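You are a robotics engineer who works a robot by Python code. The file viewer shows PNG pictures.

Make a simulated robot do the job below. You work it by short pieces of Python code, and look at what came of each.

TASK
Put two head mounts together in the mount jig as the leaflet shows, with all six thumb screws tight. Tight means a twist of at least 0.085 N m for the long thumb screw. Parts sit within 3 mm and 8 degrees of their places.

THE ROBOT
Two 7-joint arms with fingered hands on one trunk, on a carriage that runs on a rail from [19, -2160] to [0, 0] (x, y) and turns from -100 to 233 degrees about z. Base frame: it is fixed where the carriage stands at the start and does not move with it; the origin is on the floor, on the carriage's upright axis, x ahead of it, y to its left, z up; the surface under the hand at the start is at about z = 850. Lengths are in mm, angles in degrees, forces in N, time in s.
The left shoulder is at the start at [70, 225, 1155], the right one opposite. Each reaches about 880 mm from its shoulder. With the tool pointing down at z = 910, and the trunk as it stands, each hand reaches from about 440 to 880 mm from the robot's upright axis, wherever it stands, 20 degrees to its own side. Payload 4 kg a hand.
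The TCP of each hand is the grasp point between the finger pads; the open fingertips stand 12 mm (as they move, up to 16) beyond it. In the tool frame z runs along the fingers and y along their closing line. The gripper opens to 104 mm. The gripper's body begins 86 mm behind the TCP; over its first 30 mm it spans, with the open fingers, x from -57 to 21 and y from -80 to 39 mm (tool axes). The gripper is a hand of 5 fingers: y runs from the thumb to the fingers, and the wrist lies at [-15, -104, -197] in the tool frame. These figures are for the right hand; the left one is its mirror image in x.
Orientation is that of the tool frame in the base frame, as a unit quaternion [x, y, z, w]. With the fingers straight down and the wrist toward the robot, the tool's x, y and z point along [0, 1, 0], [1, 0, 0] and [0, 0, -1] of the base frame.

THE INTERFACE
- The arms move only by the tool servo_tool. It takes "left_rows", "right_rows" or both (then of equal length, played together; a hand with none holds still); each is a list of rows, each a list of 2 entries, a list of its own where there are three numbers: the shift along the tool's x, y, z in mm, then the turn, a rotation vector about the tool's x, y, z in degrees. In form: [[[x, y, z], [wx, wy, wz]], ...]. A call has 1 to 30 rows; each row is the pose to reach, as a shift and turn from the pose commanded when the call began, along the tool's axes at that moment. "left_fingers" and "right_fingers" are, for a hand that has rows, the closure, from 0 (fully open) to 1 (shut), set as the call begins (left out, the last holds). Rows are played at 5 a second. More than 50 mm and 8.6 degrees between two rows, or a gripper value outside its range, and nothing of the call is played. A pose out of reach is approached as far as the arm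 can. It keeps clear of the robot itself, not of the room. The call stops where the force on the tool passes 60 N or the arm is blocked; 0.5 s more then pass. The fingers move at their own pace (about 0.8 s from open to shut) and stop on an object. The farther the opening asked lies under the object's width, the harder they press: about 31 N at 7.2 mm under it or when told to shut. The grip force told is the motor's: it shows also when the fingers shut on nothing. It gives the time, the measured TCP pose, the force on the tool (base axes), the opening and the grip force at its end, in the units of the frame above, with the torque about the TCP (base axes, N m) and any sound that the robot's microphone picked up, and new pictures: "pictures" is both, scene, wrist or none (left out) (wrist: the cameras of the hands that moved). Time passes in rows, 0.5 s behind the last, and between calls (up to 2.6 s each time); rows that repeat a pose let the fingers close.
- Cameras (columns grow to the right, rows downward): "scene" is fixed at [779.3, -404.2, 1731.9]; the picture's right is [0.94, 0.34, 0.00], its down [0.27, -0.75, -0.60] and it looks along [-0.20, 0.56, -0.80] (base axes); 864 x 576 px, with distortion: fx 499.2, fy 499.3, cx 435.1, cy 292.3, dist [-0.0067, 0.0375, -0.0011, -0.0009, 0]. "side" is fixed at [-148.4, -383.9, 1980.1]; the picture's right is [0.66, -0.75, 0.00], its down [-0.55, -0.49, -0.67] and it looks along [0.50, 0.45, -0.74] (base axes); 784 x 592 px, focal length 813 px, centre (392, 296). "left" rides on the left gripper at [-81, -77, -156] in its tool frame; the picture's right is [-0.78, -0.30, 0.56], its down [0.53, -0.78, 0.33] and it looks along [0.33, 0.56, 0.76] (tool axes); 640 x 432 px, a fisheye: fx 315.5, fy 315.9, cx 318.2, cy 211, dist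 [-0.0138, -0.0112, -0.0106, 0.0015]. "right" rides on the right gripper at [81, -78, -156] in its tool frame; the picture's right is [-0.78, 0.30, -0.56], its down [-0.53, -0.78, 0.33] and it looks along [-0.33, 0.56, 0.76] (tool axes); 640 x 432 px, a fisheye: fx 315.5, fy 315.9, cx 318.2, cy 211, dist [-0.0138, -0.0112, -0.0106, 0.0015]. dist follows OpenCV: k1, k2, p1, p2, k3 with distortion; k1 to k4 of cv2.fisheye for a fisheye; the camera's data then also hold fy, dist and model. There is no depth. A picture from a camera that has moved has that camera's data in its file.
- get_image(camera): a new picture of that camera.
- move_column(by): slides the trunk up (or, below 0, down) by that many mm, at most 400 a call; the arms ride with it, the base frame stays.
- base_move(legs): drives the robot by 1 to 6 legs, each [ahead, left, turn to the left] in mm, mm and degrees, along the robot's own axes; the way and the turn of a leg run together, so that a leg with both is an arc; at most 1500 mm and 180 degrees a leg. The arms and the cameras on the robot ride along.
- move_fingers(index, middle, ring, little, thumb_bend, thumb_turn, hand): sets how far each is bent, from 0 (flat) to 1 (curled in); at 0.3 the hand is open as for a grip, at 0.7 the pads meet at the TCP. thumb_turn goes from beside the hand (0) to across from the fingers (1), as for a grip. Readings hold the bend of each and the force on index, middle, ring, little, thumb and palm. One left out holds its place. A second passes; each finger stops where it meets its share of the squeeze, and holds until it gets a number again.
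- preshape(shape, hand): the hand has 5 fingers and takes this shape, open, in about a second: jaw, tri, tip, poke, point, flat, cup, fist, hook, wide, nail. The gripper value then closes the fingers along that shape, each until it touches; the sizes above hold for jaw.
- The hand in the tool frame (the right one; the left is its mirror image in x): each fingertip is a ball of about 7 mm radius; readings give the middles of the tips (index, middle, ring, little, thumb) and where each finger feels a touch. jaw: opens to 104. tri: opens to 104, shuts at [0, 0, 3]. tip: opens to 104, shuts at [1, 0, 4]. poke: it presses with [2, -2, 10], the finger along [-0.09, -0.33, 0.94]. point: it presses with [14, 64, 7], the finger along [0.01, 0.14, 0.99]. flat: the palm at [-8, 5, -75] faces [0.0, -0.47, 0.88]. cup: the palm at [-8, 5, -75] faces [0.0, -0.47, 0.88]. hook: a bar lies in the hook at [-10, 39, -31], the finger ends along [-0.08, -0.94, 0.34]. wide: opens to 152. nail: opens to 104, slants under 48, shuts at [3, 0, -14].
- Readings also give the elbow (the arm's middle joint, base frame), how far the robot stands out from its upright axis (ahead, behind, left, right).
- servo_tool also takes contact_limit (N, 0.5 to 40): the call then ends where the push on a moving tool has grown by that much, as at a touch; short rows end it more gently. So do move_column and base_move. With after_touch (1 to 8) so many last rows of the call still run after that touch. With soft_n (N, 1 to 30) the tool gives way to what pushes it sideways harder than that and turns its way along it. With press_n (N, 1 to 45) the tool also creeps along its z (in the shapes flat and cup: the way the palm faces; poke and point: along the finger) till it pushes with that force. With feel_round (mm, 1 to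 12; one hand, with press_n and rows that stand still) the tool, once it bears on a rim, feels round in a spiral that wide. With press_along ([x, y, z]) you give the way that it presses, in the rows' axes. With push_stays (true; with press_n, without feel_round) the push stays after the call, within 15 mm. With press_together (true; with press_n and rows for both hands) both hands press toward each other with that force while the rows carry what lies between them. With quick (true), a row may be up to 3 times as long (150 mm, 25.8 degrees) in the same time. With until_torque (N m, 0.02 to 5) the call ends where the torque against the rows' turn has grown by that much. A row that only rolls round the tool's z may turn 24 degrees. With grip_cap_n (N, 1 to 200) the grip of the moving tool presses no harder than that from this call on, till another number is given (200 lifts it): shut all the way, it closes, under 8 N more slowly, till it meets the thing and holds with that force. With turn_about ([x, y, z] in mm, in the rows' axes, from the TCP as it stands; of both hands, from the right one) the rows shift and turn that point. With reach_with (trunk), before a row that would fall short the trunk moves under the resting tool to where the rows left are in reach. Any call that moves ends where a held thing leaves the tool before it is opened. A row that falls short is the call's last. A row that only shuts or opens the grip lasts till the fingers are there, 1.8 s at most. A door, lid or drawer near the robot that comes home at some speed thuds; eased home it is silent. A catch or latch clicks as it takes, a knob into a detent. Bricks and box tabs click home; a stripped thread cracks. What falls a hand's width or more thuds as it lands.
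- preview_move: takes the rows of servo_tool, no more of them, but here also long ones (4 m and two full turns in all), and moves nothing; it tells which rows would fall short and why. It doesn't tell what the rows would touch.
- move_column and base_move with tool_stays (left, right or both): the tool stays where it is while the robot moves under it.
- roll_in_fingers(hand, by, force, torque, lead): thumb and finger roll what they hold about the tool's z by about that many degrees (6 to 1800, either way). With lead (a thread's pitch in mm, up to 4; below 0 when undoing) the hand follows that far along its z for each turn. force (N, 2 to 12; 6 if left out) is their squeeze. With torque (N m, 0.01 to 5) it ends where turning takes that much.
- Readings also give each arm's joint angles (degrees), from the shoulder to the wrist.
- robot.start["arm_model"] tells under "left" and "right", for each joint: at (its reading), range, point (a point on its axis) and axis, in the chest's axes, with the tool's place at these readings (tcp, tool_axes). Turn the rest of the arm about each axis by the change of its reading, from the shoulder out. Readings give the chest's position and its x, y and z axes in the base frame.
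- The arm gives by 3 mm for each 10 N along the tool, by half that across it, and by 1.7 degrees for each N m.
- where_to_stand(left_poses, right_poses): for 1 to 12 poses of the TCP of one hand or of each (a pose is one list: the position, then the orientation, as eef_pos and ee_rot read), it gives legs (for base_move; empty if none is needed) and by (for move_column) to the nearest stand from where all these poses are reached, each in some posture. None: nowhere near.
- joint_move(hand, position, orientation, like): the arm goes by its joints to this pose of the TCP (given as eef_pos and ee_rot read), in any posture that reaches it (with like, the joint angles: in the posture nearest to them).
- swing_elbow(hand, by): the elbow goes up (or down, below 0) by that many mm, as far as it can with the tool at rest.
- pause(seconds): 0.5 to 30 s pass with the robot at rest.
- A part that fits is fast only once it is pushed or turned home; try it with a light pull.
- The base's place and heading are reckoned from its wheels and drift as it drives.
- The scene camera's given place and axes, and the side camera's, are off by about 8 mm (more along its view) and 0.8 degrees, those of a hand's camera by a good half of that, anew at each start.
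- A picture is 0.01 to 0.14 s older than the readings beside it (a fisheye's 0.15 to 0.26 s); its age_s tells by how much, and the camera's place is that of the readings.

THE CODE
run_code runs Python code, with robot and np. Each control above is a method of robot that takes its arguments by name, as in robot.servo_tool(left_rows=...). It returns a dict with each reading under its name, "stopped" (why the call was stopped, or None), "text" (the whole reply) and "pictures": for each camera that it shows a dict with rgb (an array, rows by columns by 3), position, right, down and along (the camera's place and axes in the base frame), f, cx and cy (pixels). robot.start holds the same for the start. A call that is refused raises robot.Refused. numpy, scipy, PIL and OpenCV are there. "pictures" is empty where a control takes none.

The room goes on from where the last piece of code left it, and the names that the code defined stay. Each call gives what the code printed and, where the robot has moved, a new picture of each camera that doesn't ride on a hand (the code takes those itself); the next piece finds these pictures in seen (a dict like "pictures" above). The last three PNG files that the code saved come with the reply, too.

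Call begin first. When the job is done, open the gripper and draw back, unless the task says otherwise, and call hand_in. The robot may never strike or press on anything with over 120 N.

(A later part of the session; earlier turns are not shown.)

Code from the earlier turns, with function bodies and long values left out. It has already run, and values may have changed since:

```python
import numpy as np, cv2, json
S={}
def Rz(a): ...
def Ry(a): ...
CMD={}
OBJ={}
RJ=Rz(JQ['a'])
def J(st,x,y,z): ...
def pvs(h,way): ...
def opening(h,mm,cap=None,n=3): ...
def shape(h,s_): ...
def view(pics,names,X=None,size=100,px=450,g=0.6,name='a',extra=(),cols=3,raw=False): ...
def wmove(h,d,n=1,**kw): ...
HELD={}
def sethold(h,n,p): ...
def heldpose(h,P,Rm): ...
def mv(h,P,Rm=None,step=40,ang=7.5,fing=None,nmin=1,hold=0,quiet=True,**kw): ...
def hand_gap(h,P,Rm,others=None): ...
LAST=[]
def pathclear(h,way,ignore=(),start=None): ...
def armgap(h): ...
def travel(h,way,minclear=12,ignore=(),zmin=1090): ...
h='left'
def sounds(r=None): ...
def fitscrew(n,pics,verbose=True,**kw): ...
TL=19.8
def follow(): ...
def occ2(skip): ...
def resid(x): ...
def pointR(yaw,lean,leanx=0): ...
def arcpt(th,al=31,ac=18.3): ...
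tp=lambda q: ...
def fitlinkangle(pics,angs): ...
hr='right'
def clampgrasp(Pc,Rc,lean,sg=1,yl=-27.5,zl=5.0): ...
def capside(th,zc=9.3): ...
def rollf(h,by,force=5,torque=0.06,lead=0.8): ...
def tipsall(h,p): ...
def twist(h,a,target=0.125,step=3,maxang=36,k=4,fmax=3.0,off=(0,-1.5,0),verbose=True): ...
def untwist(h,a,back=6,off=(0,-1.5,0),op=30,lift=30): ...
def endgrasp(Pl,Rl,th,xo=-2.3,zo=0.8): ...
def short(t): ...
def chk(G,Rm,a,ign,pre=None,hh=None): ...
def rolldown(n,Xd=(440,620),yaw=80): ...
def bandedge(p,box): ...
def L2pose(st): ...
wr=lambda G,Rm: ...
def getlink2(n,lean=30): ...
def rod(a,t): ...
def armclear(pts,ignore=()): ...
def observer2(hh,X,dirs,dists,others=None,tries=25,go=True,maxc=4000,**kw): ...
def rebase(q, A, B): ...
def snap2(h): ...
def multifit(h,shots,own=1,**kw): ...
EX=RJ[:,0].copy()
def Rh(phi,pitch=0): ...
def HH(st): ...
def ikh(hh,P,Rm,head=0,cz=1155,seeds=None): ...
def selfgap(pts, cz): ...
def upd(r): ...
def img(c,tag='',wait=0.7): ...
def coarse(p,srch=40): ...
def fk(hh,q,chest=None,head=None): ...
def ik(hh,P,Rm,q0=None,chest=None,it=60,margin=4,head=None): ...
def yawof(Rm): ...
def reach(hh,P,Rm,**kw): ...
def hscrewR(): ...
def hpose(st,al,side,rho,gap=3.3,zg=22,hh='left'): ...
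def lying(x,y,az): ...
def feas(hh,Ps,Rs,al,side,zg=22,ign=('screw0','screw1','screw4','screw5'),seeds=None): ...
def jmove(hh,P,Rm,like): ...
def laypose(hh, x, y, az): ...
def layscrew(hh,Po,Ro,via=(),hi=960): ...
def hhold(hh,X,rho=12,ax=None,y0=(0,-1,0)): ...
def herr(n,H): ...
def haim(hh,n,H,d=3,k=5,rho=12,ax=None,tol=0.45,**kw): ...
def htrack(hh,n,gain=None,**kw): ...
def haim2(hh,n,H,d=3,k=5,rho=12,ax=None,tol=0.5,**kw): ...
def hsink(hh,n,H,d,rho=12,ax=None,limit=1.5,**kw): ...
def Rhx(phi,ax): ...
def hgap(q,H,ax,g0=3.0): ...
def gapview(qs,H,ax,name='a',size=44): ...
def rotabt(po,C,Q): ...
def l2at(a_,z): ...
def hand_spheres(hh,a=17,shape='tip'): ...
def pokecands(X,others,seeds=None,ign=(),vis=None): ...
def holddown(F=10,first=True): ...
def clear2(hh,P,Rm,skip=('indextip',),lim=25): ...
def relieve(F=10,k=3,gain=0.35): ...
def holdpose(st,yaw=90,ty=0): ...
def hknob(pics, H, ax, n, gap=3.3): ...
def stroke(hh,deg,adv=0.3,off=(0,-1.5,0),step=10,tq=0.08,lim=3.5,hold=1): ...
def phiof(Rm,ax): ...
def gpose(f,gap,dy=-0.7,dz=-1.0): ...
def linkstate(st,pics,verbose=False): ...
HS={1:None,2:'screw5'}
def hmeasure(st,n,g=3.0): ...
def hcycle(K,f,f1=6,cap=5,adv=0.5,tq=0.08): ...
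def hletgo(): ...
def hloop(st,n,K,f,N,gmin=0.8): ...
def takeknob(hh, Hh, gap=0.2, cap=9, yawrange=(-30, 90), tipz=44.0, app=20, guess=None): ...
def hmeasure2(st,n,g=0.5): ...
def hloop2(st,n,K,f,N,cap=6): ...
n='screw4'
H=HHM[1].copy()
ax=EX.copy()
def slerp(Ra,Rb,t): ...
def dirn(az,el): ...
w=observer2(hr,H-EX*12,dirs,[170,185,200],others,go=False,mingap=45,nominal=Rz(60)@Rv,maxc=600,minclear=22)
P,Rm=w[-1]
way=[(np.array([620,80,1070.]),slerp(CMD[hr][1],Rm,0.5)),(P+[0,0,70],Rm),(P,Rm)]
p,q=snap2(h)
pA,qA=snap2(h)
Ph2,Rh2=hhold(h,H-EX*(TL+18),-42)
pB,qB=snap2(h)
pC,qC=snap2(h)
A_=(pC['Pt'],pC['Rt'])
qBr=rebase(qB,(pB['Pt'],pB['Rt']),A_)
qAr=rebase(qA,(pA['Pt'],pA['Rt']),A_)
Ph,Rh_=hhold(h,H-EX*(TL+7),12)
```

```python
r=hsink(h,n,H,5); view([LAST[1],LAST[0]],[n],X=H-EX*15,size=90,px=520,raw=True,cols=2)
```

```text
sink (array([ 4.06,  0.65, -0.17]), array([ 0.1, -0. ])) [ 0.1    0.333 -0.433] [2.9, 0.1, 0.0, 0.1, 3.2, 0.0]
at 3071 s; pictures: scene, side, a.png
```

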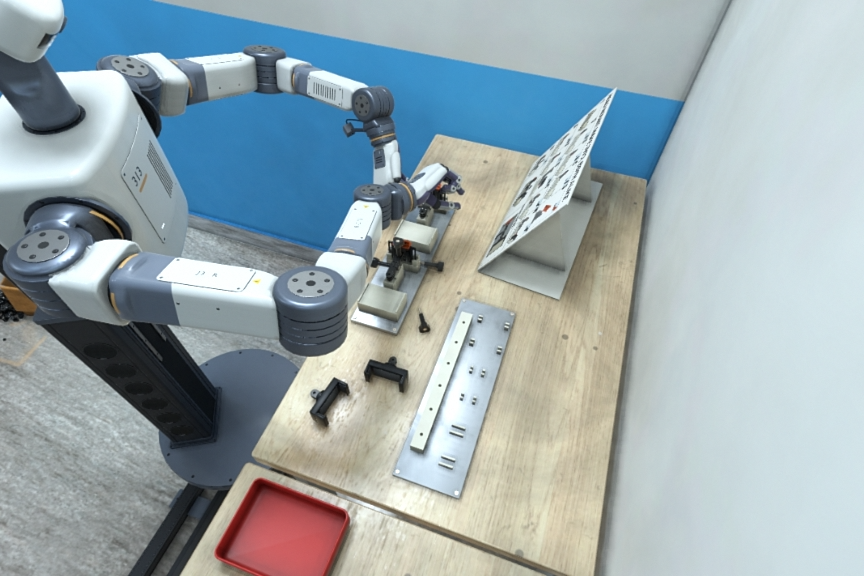

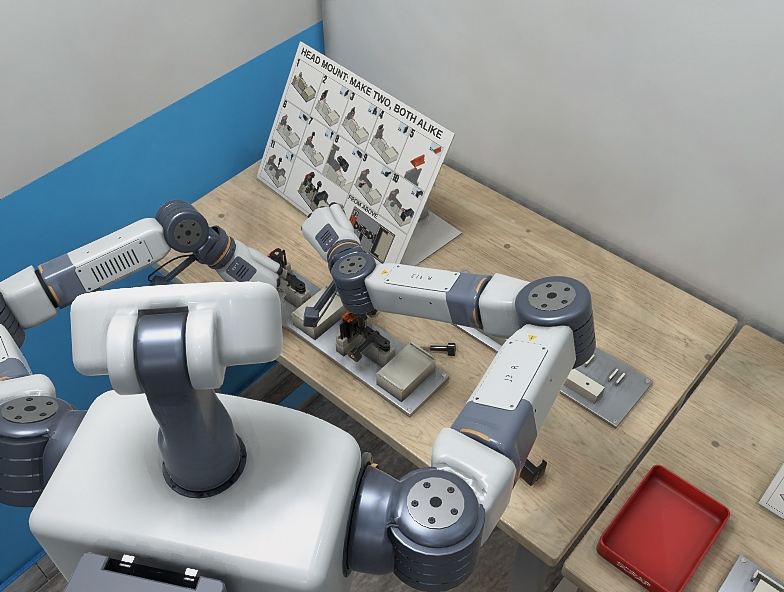

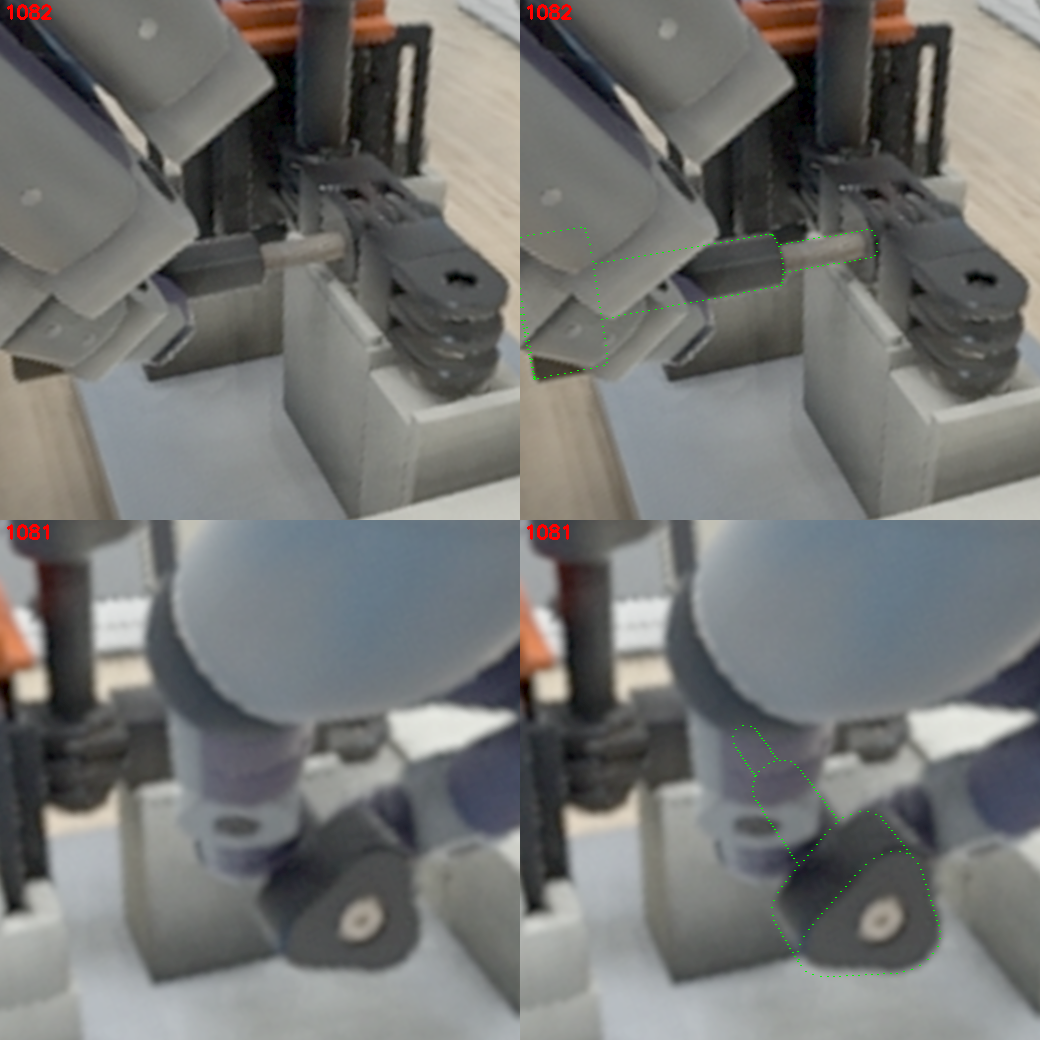

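```python
r=hsink(h,n,H,12); q1=LAST[1]
if not r['stopped']: r=hsink(h,n,H,18.5)
view([q1,LAST[1],LAST[0]],[n,'link1'],X=H-EX*15,size=90,px=420,raw=True,cols=4)
```

```text
sink (array([11.44, -0.15, -0.33]), array([ 0.1, -0.1])) [ 0.167  0.167 -0.2  ] [2.7, 0.0, 0.0, 0.0, 2.8, 0.0]
  [resync] err 2.8 mm 0.4 deg pos [447.  411.2 919.3] F [-1.4, -0.3, -0.8] T [-0.04, 0.04, 0.01] stopped in row 7 (left hand): the force on the tool changed by as much as was asked; the commanded p
  sink (array([17.15, -0.7 ,  0.64]), array([ 0.1, -0.1])) [-2.033  0.2    0.167] [3.7, 0.1, 0.1, 0.0, 3.7, 0.0]
at 3080 s; pictures: scene, side, a.png
```

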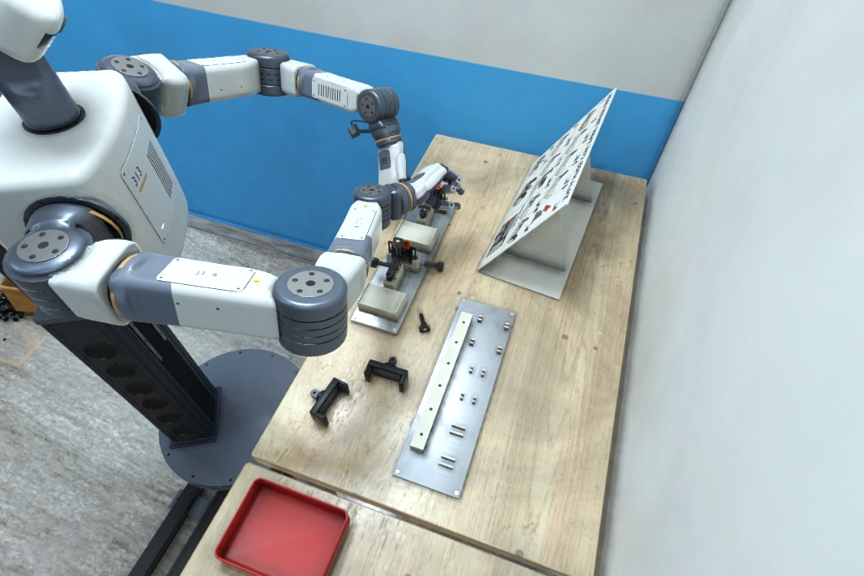

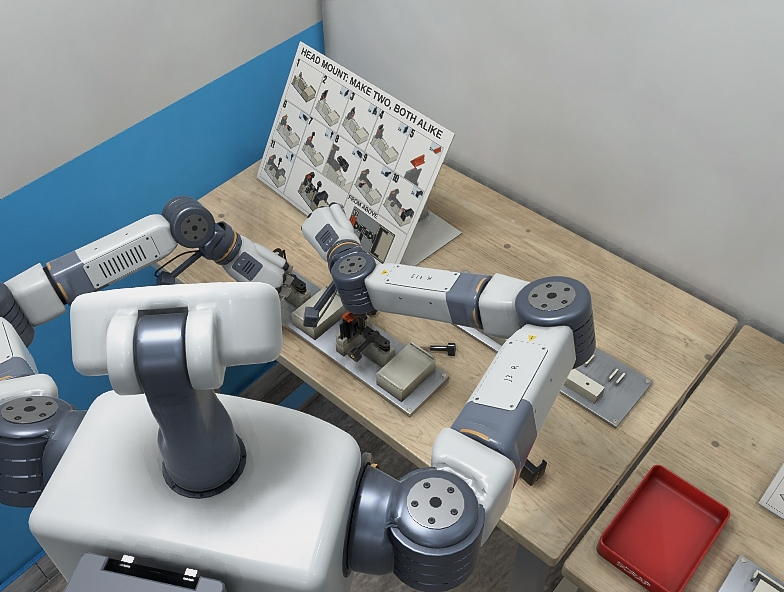

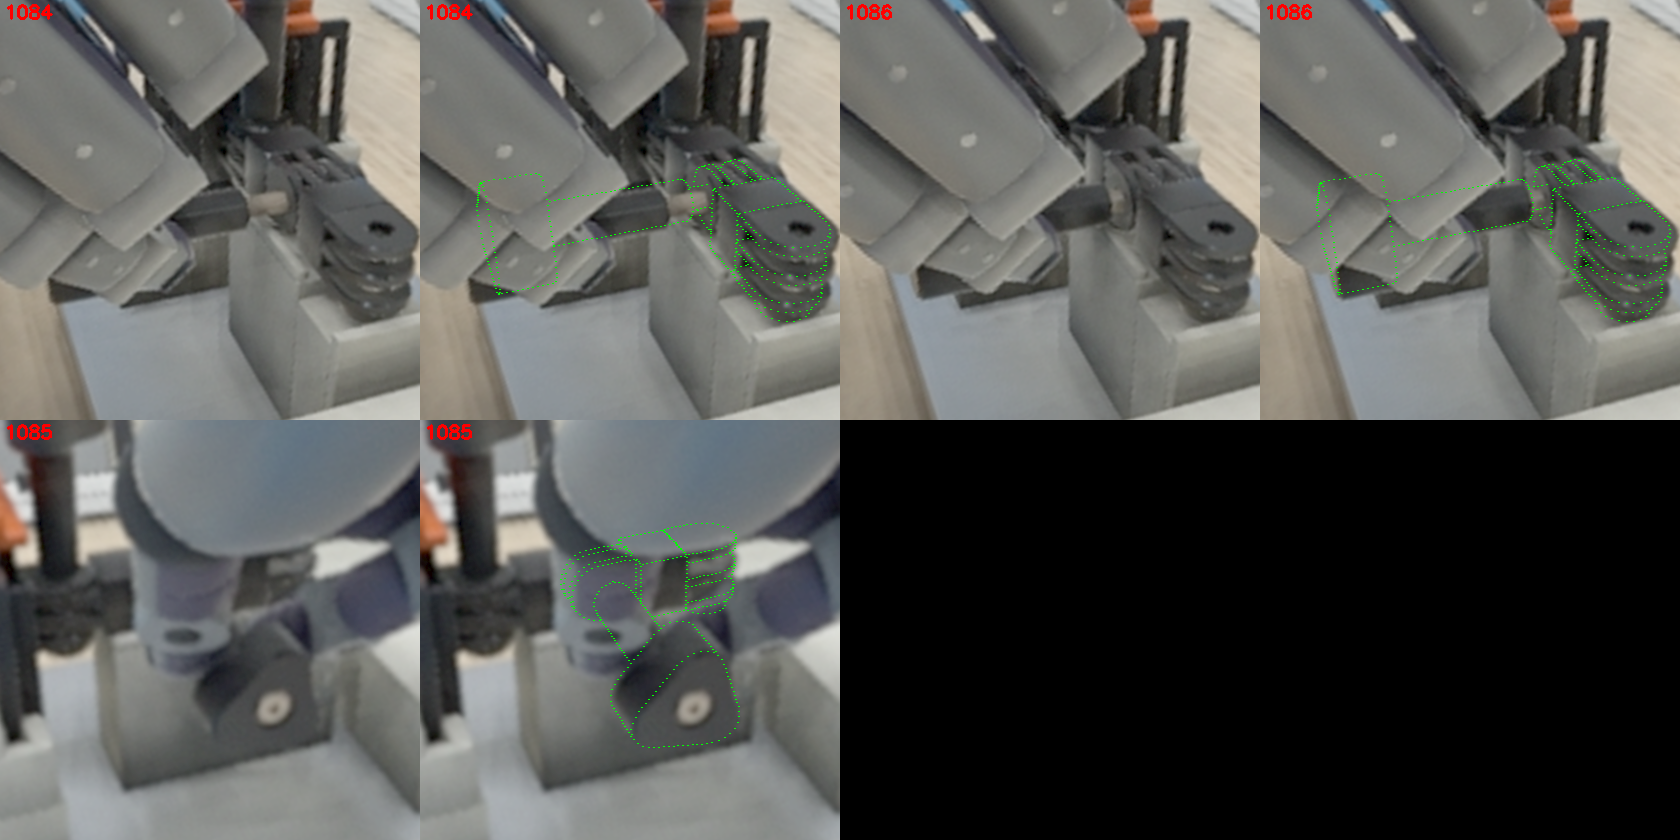

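```python
wmove(h,-EX*0.4,2); r=opening(h,9,n=3); print(S['left_finger forces'],sounds(r)); r=opening(h,20,n=3); print(S['left_finger forces'],S['left_wrist_force'],sounds(r)); HELD.pop(h)
r=wmove(h,[-1,0,10],3); r=wmove(h,[-4,0,28],3); print(sounds(r))
HS[1]=n
K,f,gp=hmeasure(1,n,3.3); view([LAST[1],LAST[0]],[n,'link0','link1'],X=H-EX*15,size=100,px=560,raw=True,cols=2)
```

```text
[0.0, 0.0, 0.0, 0.1, 0.0, 0.0] []
[0.0, 0.0, 0.0, 0.0, 0.0, 0.0] [0.3, -0.6, 0.3] []
[]
   link0 [ -0.9 -17.5 912.7] [ 0.8  0.2 -1. ] [ -0.5 -45.5 912.6]
   link1 [  0.8 -45.6 911.7] [-0.4 -0.1 -1.6] [  0.6 -73.6 911.7]
  knob off [-3.5 -0.5 -3.5] phi -47 axis [-0.8 -4.3] n 329 med 0.43
   gap 3.5
at 3086 s; pictures: scene, side, a.png
```

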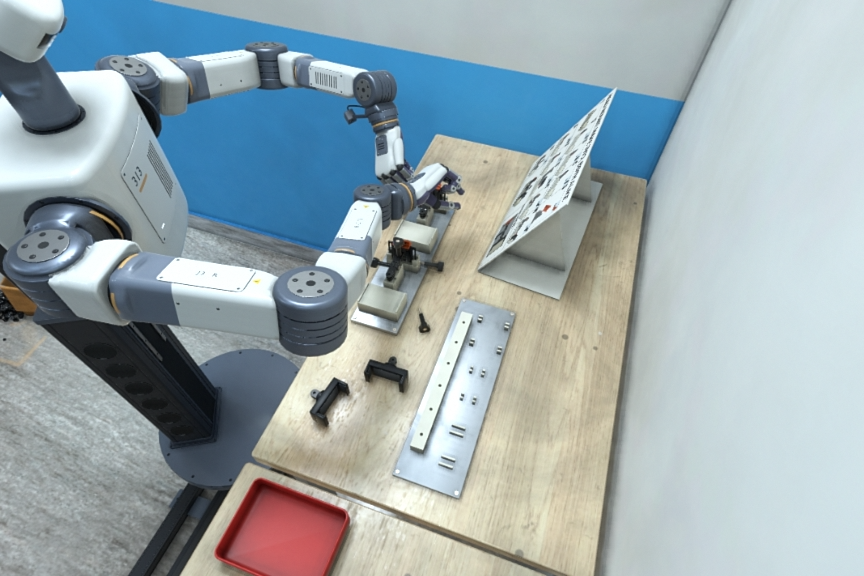

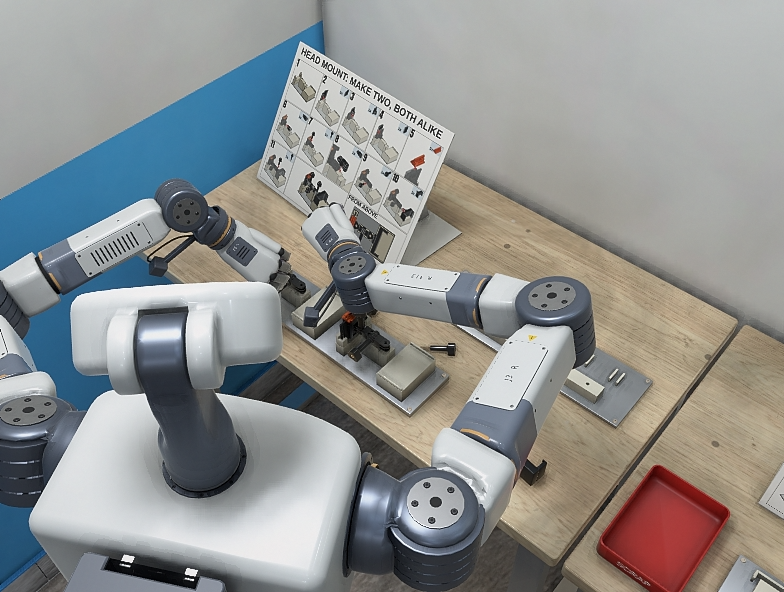

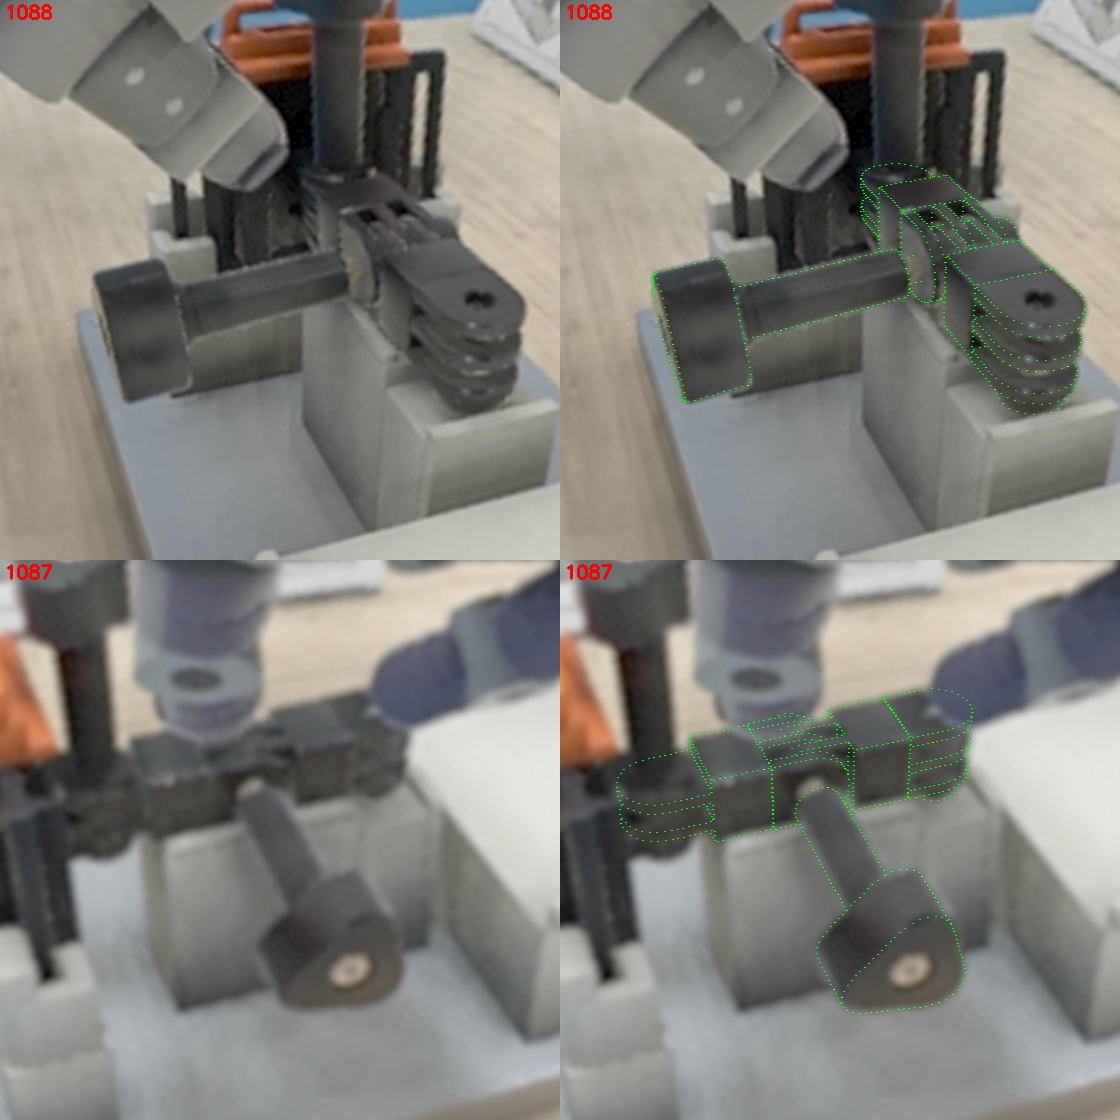

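```python
print([j['range'] for j in robot.start['arm_model']['left']['joints']] if 'joints' in robot.start['arm_model']['left'] else robot.start['arm_model']['left'])
print(S['left_joint angles'])
P0,R0_=CMD[h]
def pre(f,back=30,g=3.5): P,Rm=gpose(f,g); return P-ax*back,Rm
w0=[(P0+[-45,0,10],R0_),(pre(-47,45)[0]+[0,0,15],pre(-47)[1]),pre(-47)]
print(pvs(h,w0),pathclear(h,w0))
seq=[gpose(-47,3.5),gpose(-20,3.5),gpose(8,3.5),pre(8,15),pre(-30,15),pre(-70,15),pre(-112,15),gpose(-112,3),gpose(-70,3),gpose(-30,3),gpose(8,3),gpose(30,3)]
print(pvs(h,w0+seq))
```

```text
{'at': [29.76, 84.42, 22.41, 113.74, 90.98, -106.07, 22.46], 'range': [[-66.0, 170.0], [-23.0, 147.0], [-147.0, 147.0], [2.0, 144.0], [-164.0, 164.0], [-115.0, 115.0], [-172.0, 172.0]], 'point': [[70.0, 155.0, 0.0], [70.0, 225.0, 0.0], [74.9, 326.5, -8.6], [98.7, 564.1, -12.9], [160.1, 545.1, 69.3], [278.2, 465.3, 233.7], [311.3, 465.3, 189.7]], 'axis': [[0.0, -1.0, 0.0], [0.8681, 0.0, 0.4964], [-0.0482, -0.9953, 0.0843], [0.7876, -0.0898, -0.6096], [-0.5429, 0.3667, -0.7555], [-0.3048, -0.9243, -0.2296], [-0.6017, 0.0, 0.7987]], 'slides': [False, False, False, False, False, False, False], 'tcp': [382.6, 450.3, 36.4], 'tool_axes': [[-0.0004, 1.0, -0.0003], [1.0, 0.0004, -0.0001], [-0.0001, -0.0003, -1.0]]}
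[66.3, 46.8, -64.9, 97.1, 94.8, -64.2, -91.3]
ok (16.6, 'screw4', 'thumbtip', [398.0, 412.0, 910.0])
ok
at 3086 s; pictures: scene, side
```

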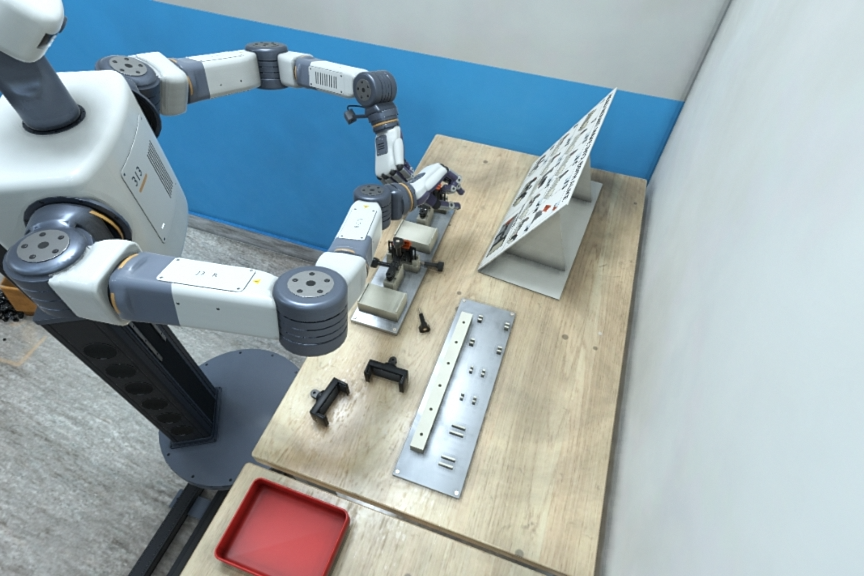

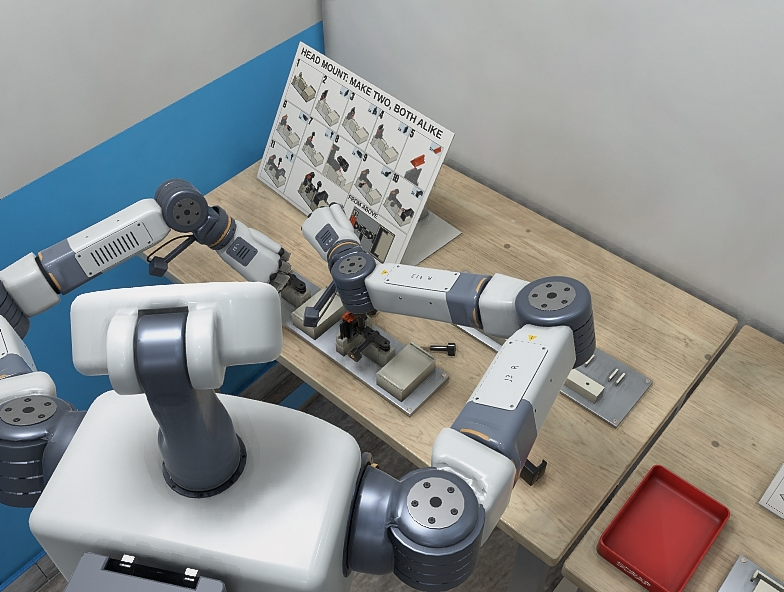

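```python
travel(h,w0[:2],zmin=1000); shape(h,'tri'); opening(h,34); print(S['left_joint angles'],S['left_opening'])
for f_ in (-47,-20,8,-30,-70,-112,-70,-30,8,-47):
    r=mv(h,*pre(f_,40),ang=8); print(f_,S['left_joint angles'],np.round(S['left_elbow']),armgap(h),round(S['time'] if 'time' in S else 0,1))
```

```text
  at [383. 412. 925.] elbow [-120.1, 545.9, 1082.2] clear (22.7, 'screw4', 'indextip') arm (133, 'table')
[37.4, 68.2, -62.1, 116.3, 102.4, -17.1, -168.5] 32.9
-47 [35.7, 66.3, -61.5, 113.9, 103.7, -17.0, -171.7] [-117.  546. 1069.] (128, 'table') 3093.2
-20 [36.0, 64.7, -61.5, 121.5, 43.9, -28.7, -135.1] [-105.  542. 1063.] (127, 'table') 3094.3
8 [33.8, 59.4, -61.7, 126.3, 15.2, -48.8, -135.5] [ -90.  536. 1039.] (125, 'table') 3095.4
-30 [39.6, 66.2, -65.5, 118.9, 58.0, -21.5, -139.0] [-105.  547. 1076.] (127, 'table') 3096.8
-70 [3.0, 37.2, -9.3, 106.3, 103.5, -51.6, -172.6] [-117.  423.  918.] (128, 'table') 3098.5
-112 [0.9, 23.5, -1.0, 94.7, 125.5, -60.4, -164.1] [-96. 357. 878.] (128, 'table') 3100.1
-70 [2.6, 33.7, -6.2, 106.5, 99.6, -55.0, -171.1] [-114.  409.  906.] (127, 'table') 3101.7
-30 [5.5, 42.4, -16.7, 118.9, 63.0, -50.0, -166.0] [-124.  451.  939.] (126, 'table') 3103.1
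8 [14.5, 49.5, -37.6, 126.4, 19.6, -53.9, -154.1] [-109.  485.  973.] (125, 'table') 3104.5
-47 [14.6, 56.6, -33.0, 113.8, 90.4, -31.4, -167.1] [-129.  505. 1004.] (126, 'table') 3106.2
at 3106 s; pictures: scene, side
```

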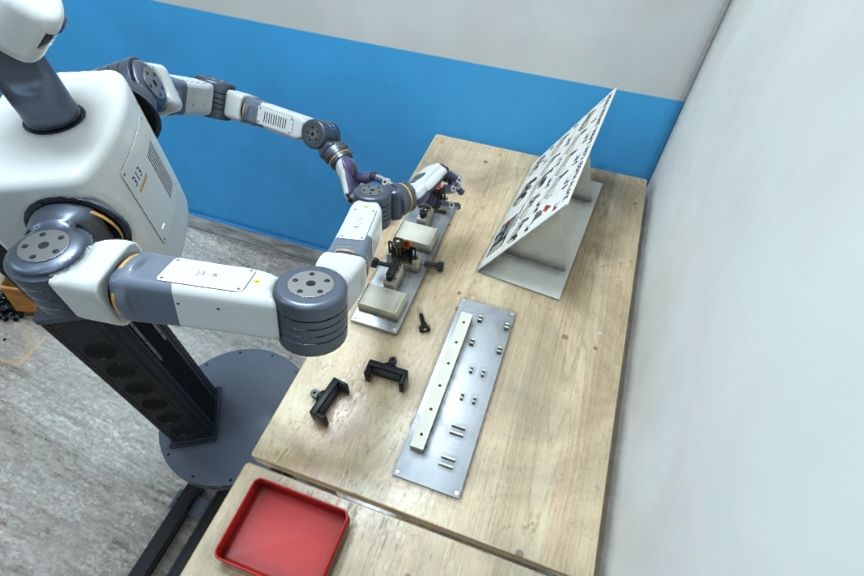

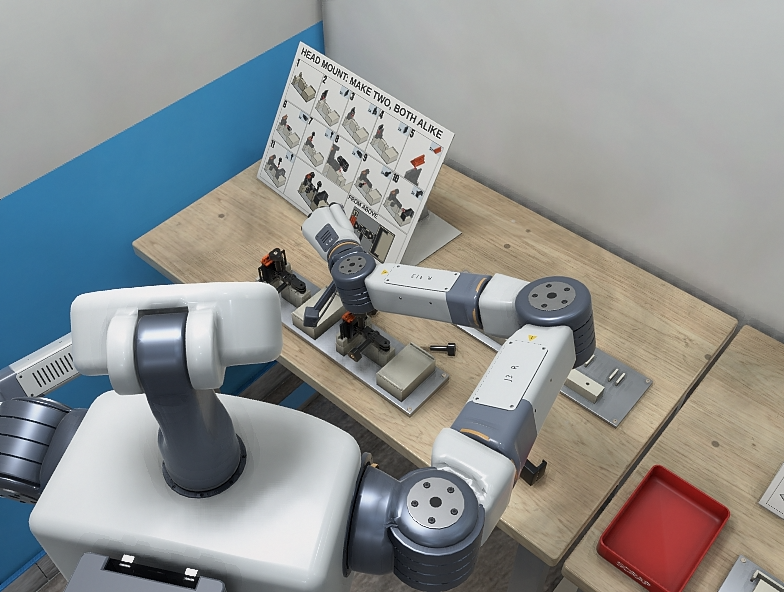

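```python
mv(h,*pre(-47,15),step=8); K,f,gp=hmeasure(1,n,3.4)
K,f,gp,qs,ok=hloop(1,n,K,f,1); print(ok,S['left_joint angles'])
view([LAST[1],LAST[0]],[n,'link0','link1'],X=H-EX*15,size=100,px=520,raw=True,cols=2)
```

```text
link0 [ -2.3 -17.6 912. ] [ 4.2 -1.  -1.5] [ -0.3 -45.5 912.4]
   link1 [ -0.9 -46.3 911.7] [ 2.1 -1.3 -1.2] [  0.1 -74.3 912.4]
  knob off [-3.3 -0.6 -3.3] phi -45 axis [ 1.4 -5.7] n 272 med 0.26
   gap 3.6
  grip e [-0.9 -0.6 -0.6] 120 F [-0.6 -0.4  0.8] tips [[-9.3, 14.8], [9.1, 13.2], [-0.5, -14.2]] [2.8, 1.8, 0.1, 0.0, 4.4, 0.1]
  turned 53 twist 0.030 F [-0.5  0.2  0.8] tips [[-9.3, 14.8], [8.7, 12.8], [0.3, -15.6]] []
   link0 [ -2.1 -18.3 913.3] [2.1 0.  1.8] [ -1.1 -46.3 913.3]
   link1 [ -1.  -45.3 912.8] [ 0.1  1.3 -1.8] [ -1.  -73.2 912.1]
  knob off [-3.5  2.2 -3.3] phi -114 axis [ 1.9 -4.6] n 285 med 0.36
   gap 3.0
True [21.3, 48.0, -43.1, 121.9, 19.9, -53.0, -152.4]
at 3123 s; pictures: scene, side, a.png
```

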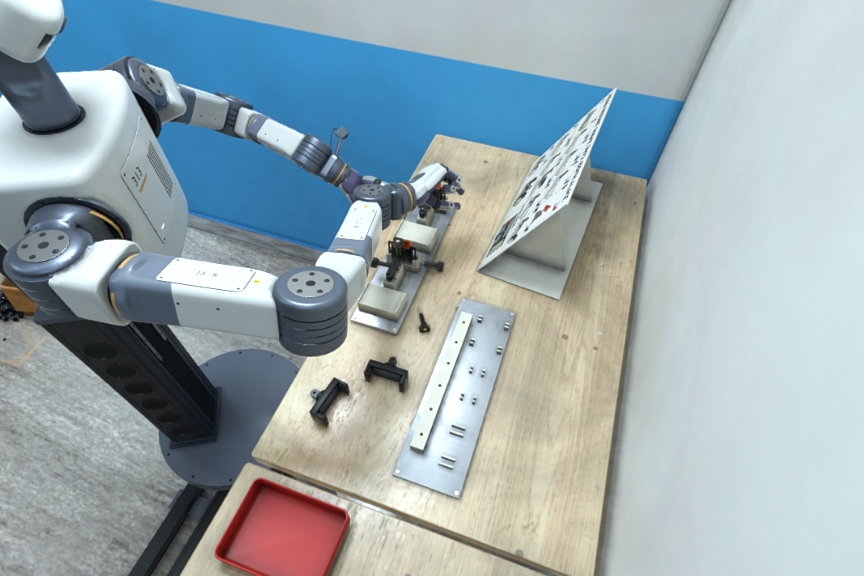

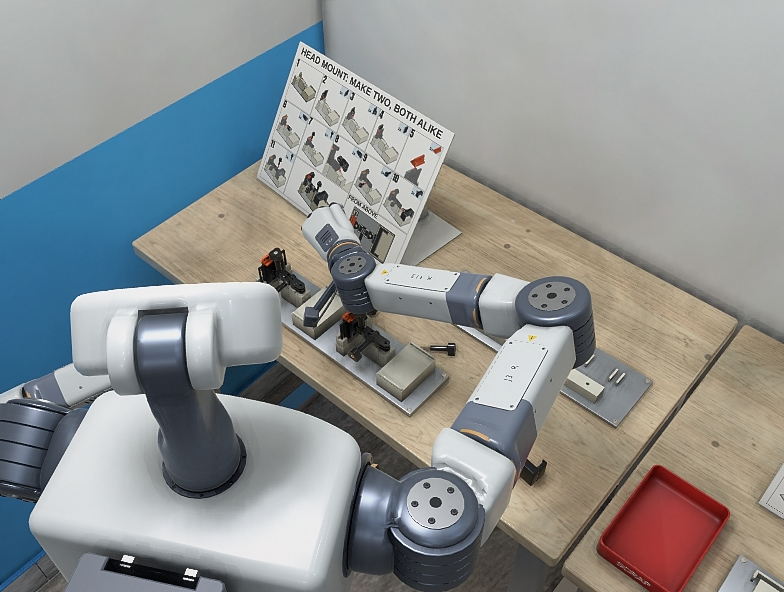

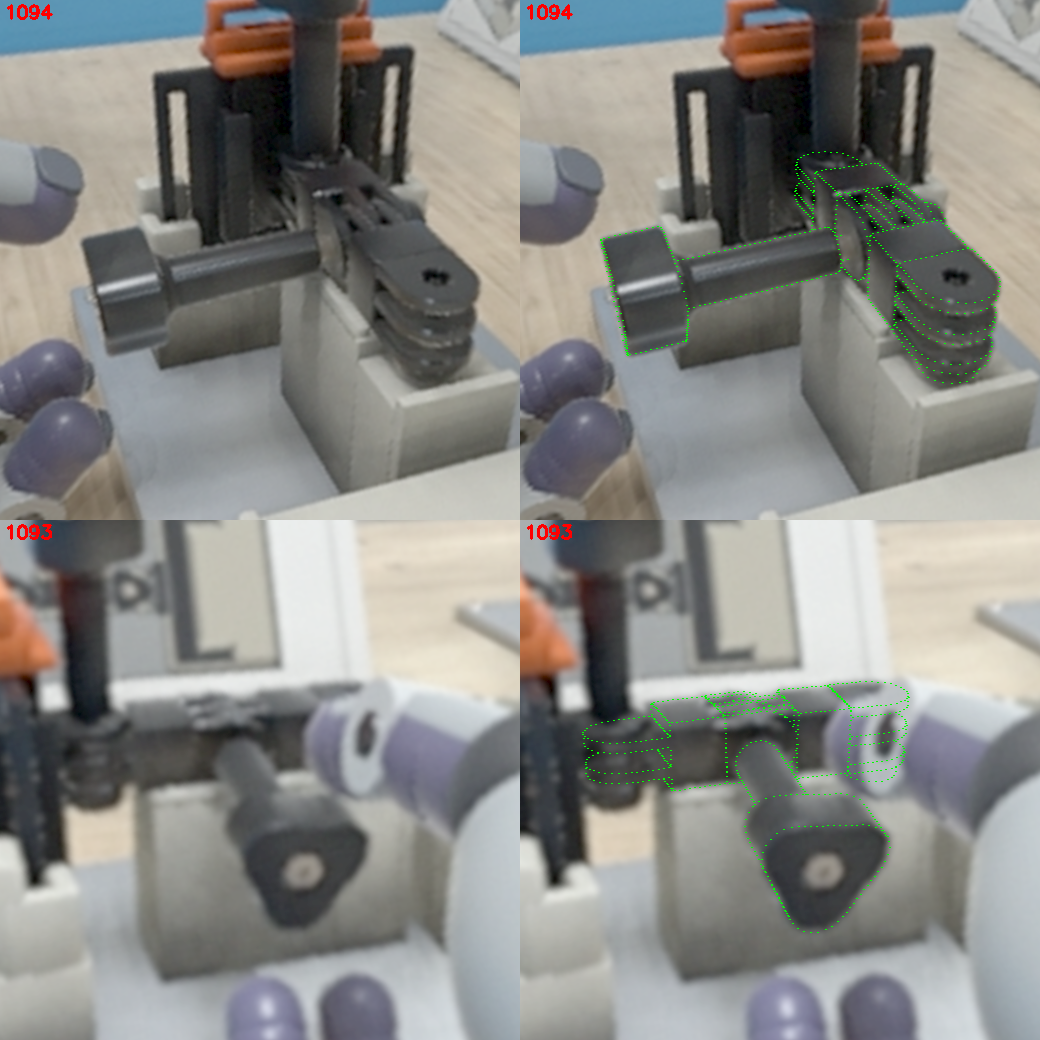

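```python
K,f,gp,qs,ok=hloop(1,n,K,f,3); print(ok,S['left_joint angles'])
view([LAST[1],LAST[0]],[n,'link0','link1'],X=H-EX*15,size=100,px=520,raw=True,cols=2)
```

```text
grip e [-0.1 -0.6 -1.4] 0 F [-0.6 -0.5 -0. ] tips [[-8.4, 14.7], [9.8, 13.7], [-0.9, -14.6]] [2.3, 2.5, 0.0, 0.0, 4.7, 0.1]
  turned 122 twist 0.014 F [-1.5 -1.3  0.8] tips [[-8.5, 14.4], [9.8, 13.7], [-1.0, -15.1]] []
   link0 [ -2.1 -18.8 913.7] [2.1 0.6 2. ] [ -1.1 -46.8 913.4]
   link1 [ -2.4 -45.7 913.1] [ 3.6  1.1 -2.5] [ -0.6 -73.6 912.6]
  knob off [-3.   1.9 -3.2] phi -116 axis [ 1.8 -4.7] n 281 med 0.31
   gap 2.4
  grip e [0.4 0.1 0.2] 0 F [-0.2  0.1  0. ] tips [[-8.6, 14.0], [8.0, 10.7], [-0.3, -16.9]] [3.0, 1.8, 0.0, 0.0, 4.5, 0.0]
  turned 124 twist 0.014 F [-1.4 -0.2  0.6] tips [[-8.6, 14.0], [8.9, 11.0], [0.2, -16.3]] []
   link0 [ -2.2 -18.3 913.9] [1.3 1.4 2.5] [ -1.6 -46.2 913.2]
   link1 [ -2.4 -44.8 913.3] [ 3.   1.7 -4.6] [ -0.9 -72.8 912.5]
  knob off [-3.2  3.4 -2.8] phi -116 axis [ 1.3 -2.7] n 282 med 0.26
   gap 2.2
  grip e [-0.5  0.7 -0.7] 0 F [0.8 0.2 0.8] tips [[-9.6, 11.1], [9.4, 12.1], [0.0, -19.2]] [1.6, 2.1, 0.1, 0.0, 3.4, 0.1]
  turned 124 twist 0.024 F [0.  1.2 0.1] tips [[-9.6, 11.1], [9.4, 12.1], [0.2, -17.5]] []
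   link0 [ -3.5 -18.8 913.8] [4.3 1.  3.3] [ -1.4 -46.7 913.3]
   link1 [ -1.9 -45.1 913. ] [ 2.7  2.2 -3.7] [ -0.6 -73.1 911.9]
  knob off [-2.7  1.4 -3.4] phi -117 axis [-1.  -3.1] n 288 med 0.37
   gap 1.9
True [20.1, 47.5, -41.3, 121.6, 21.2, -52.9, -154.5]
at 3183 s; pictures: scene, side, a.png
```

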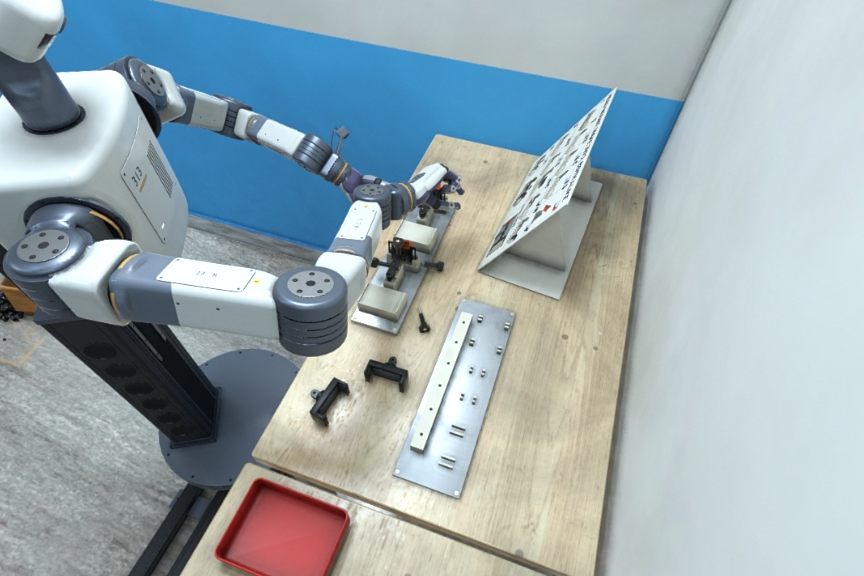

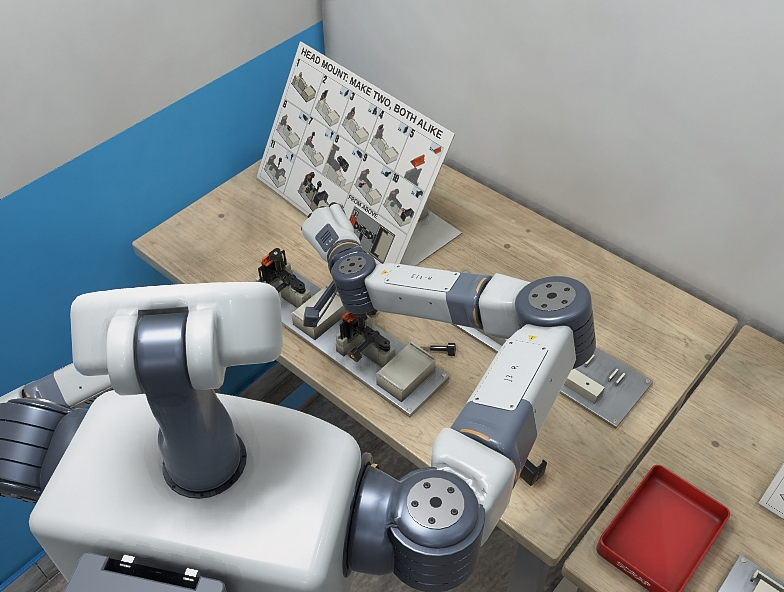

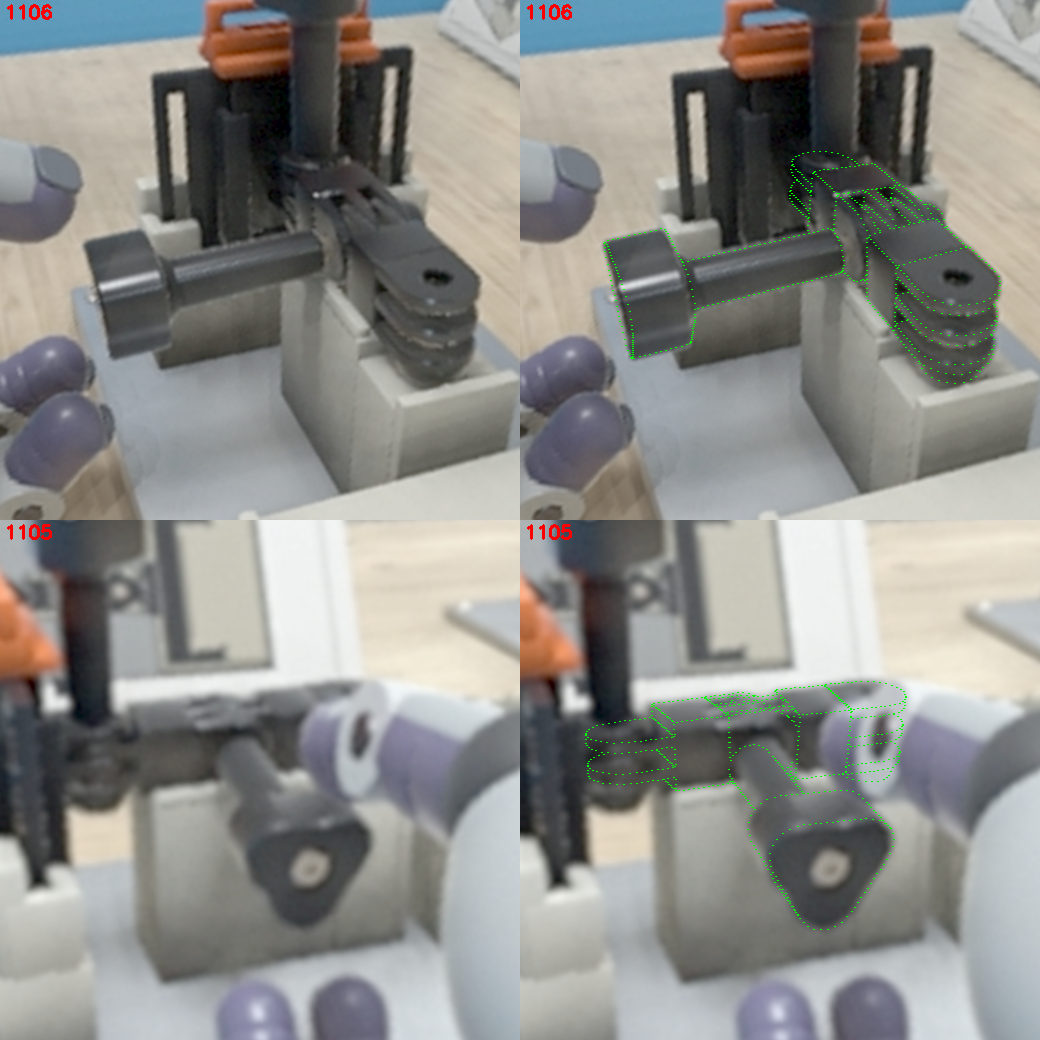

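```python
Q0=[qs[0],qs[-1]]
def resetlinks(st):
    a,b=('link0','link1') if st==1 else ('link2','link3')
    OBJ[a]=(J(st,-0.8,-17.4,912.2),RJ@Rz(0.8)); OBJ[b]=(J(st,-0.5,-45.4,912.0),RJ@Rz(0.5)@Ry(90))
resetlinks(1)
K,f,gp,qs,ok=hloop(1,n,K,f,3); print(ok,S['left_joint angles'])
view(Q0+qs,[],X=H-EX*18,size=70,px=420,raw=True,cols=3)
```

```text
grip e [-0.8 -0.3 -0.6] 0 F [-0.4 -0.4  0.6] tips [[-9.0, 10.1], [8.6, 14.3], [0.1, -16.0]] [2.9, 2.7, 0.0, 0.0, 5.6, 0.0]
  turned 124 twist 0.013 F [-0.7 -0.2  1. ] tips [[-9.0, 10.1], [8.6, 14.3], [0.1, -16.0]] []
   link0 [ -2.5 -17.8 913.6] [4.5 1.  1.1] [ -0.3 -45.7 913.1]
   link1 [ -2.1 -46.4 913. ] [ 2.6  0.6 -1.2] [ -0.9 -74.4 912.7]
  knob off [-1.8  0.6 -3.3] phi -122 axis [-1.5 -3.2] n 288 med 0.34
   gap 2.0
  grip e [-0.3 -0.4 -0.7] 0 F [-0.4  0.7  0. ] tips [[-9.2, 14.0], [8.0, 14.3], [0.2, -16.7]] [2.2, 2.4, 0.0, 0.0, 4.1, 0.1]
  turned 130 twist 0.023 F [-0.2 -0.1  0.9] tips [[-9.2, 14.0], [8.7, 14.9], [-0.7, -15.2]] []
   link0 [ -4.  -18.9 914.2] [6.3 1.6 2.4] [ -0.9 -46.7 913.4]
   link1 [ -2.1 -46.2 913. ] [ 2.5  1.3 -2.3] [ -0.8 -74.2 912.4]
  knob off [-1.8  0.5 -3.2] phi -122 axis [-1.4 -3.2] n 283 med 0.36
   gap 1.5
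True [20.4, 47.0, -41.6, 121.7, 20.9, -53.4, -154.3]
at 3224 s; pictures: scene, side, a.png
```

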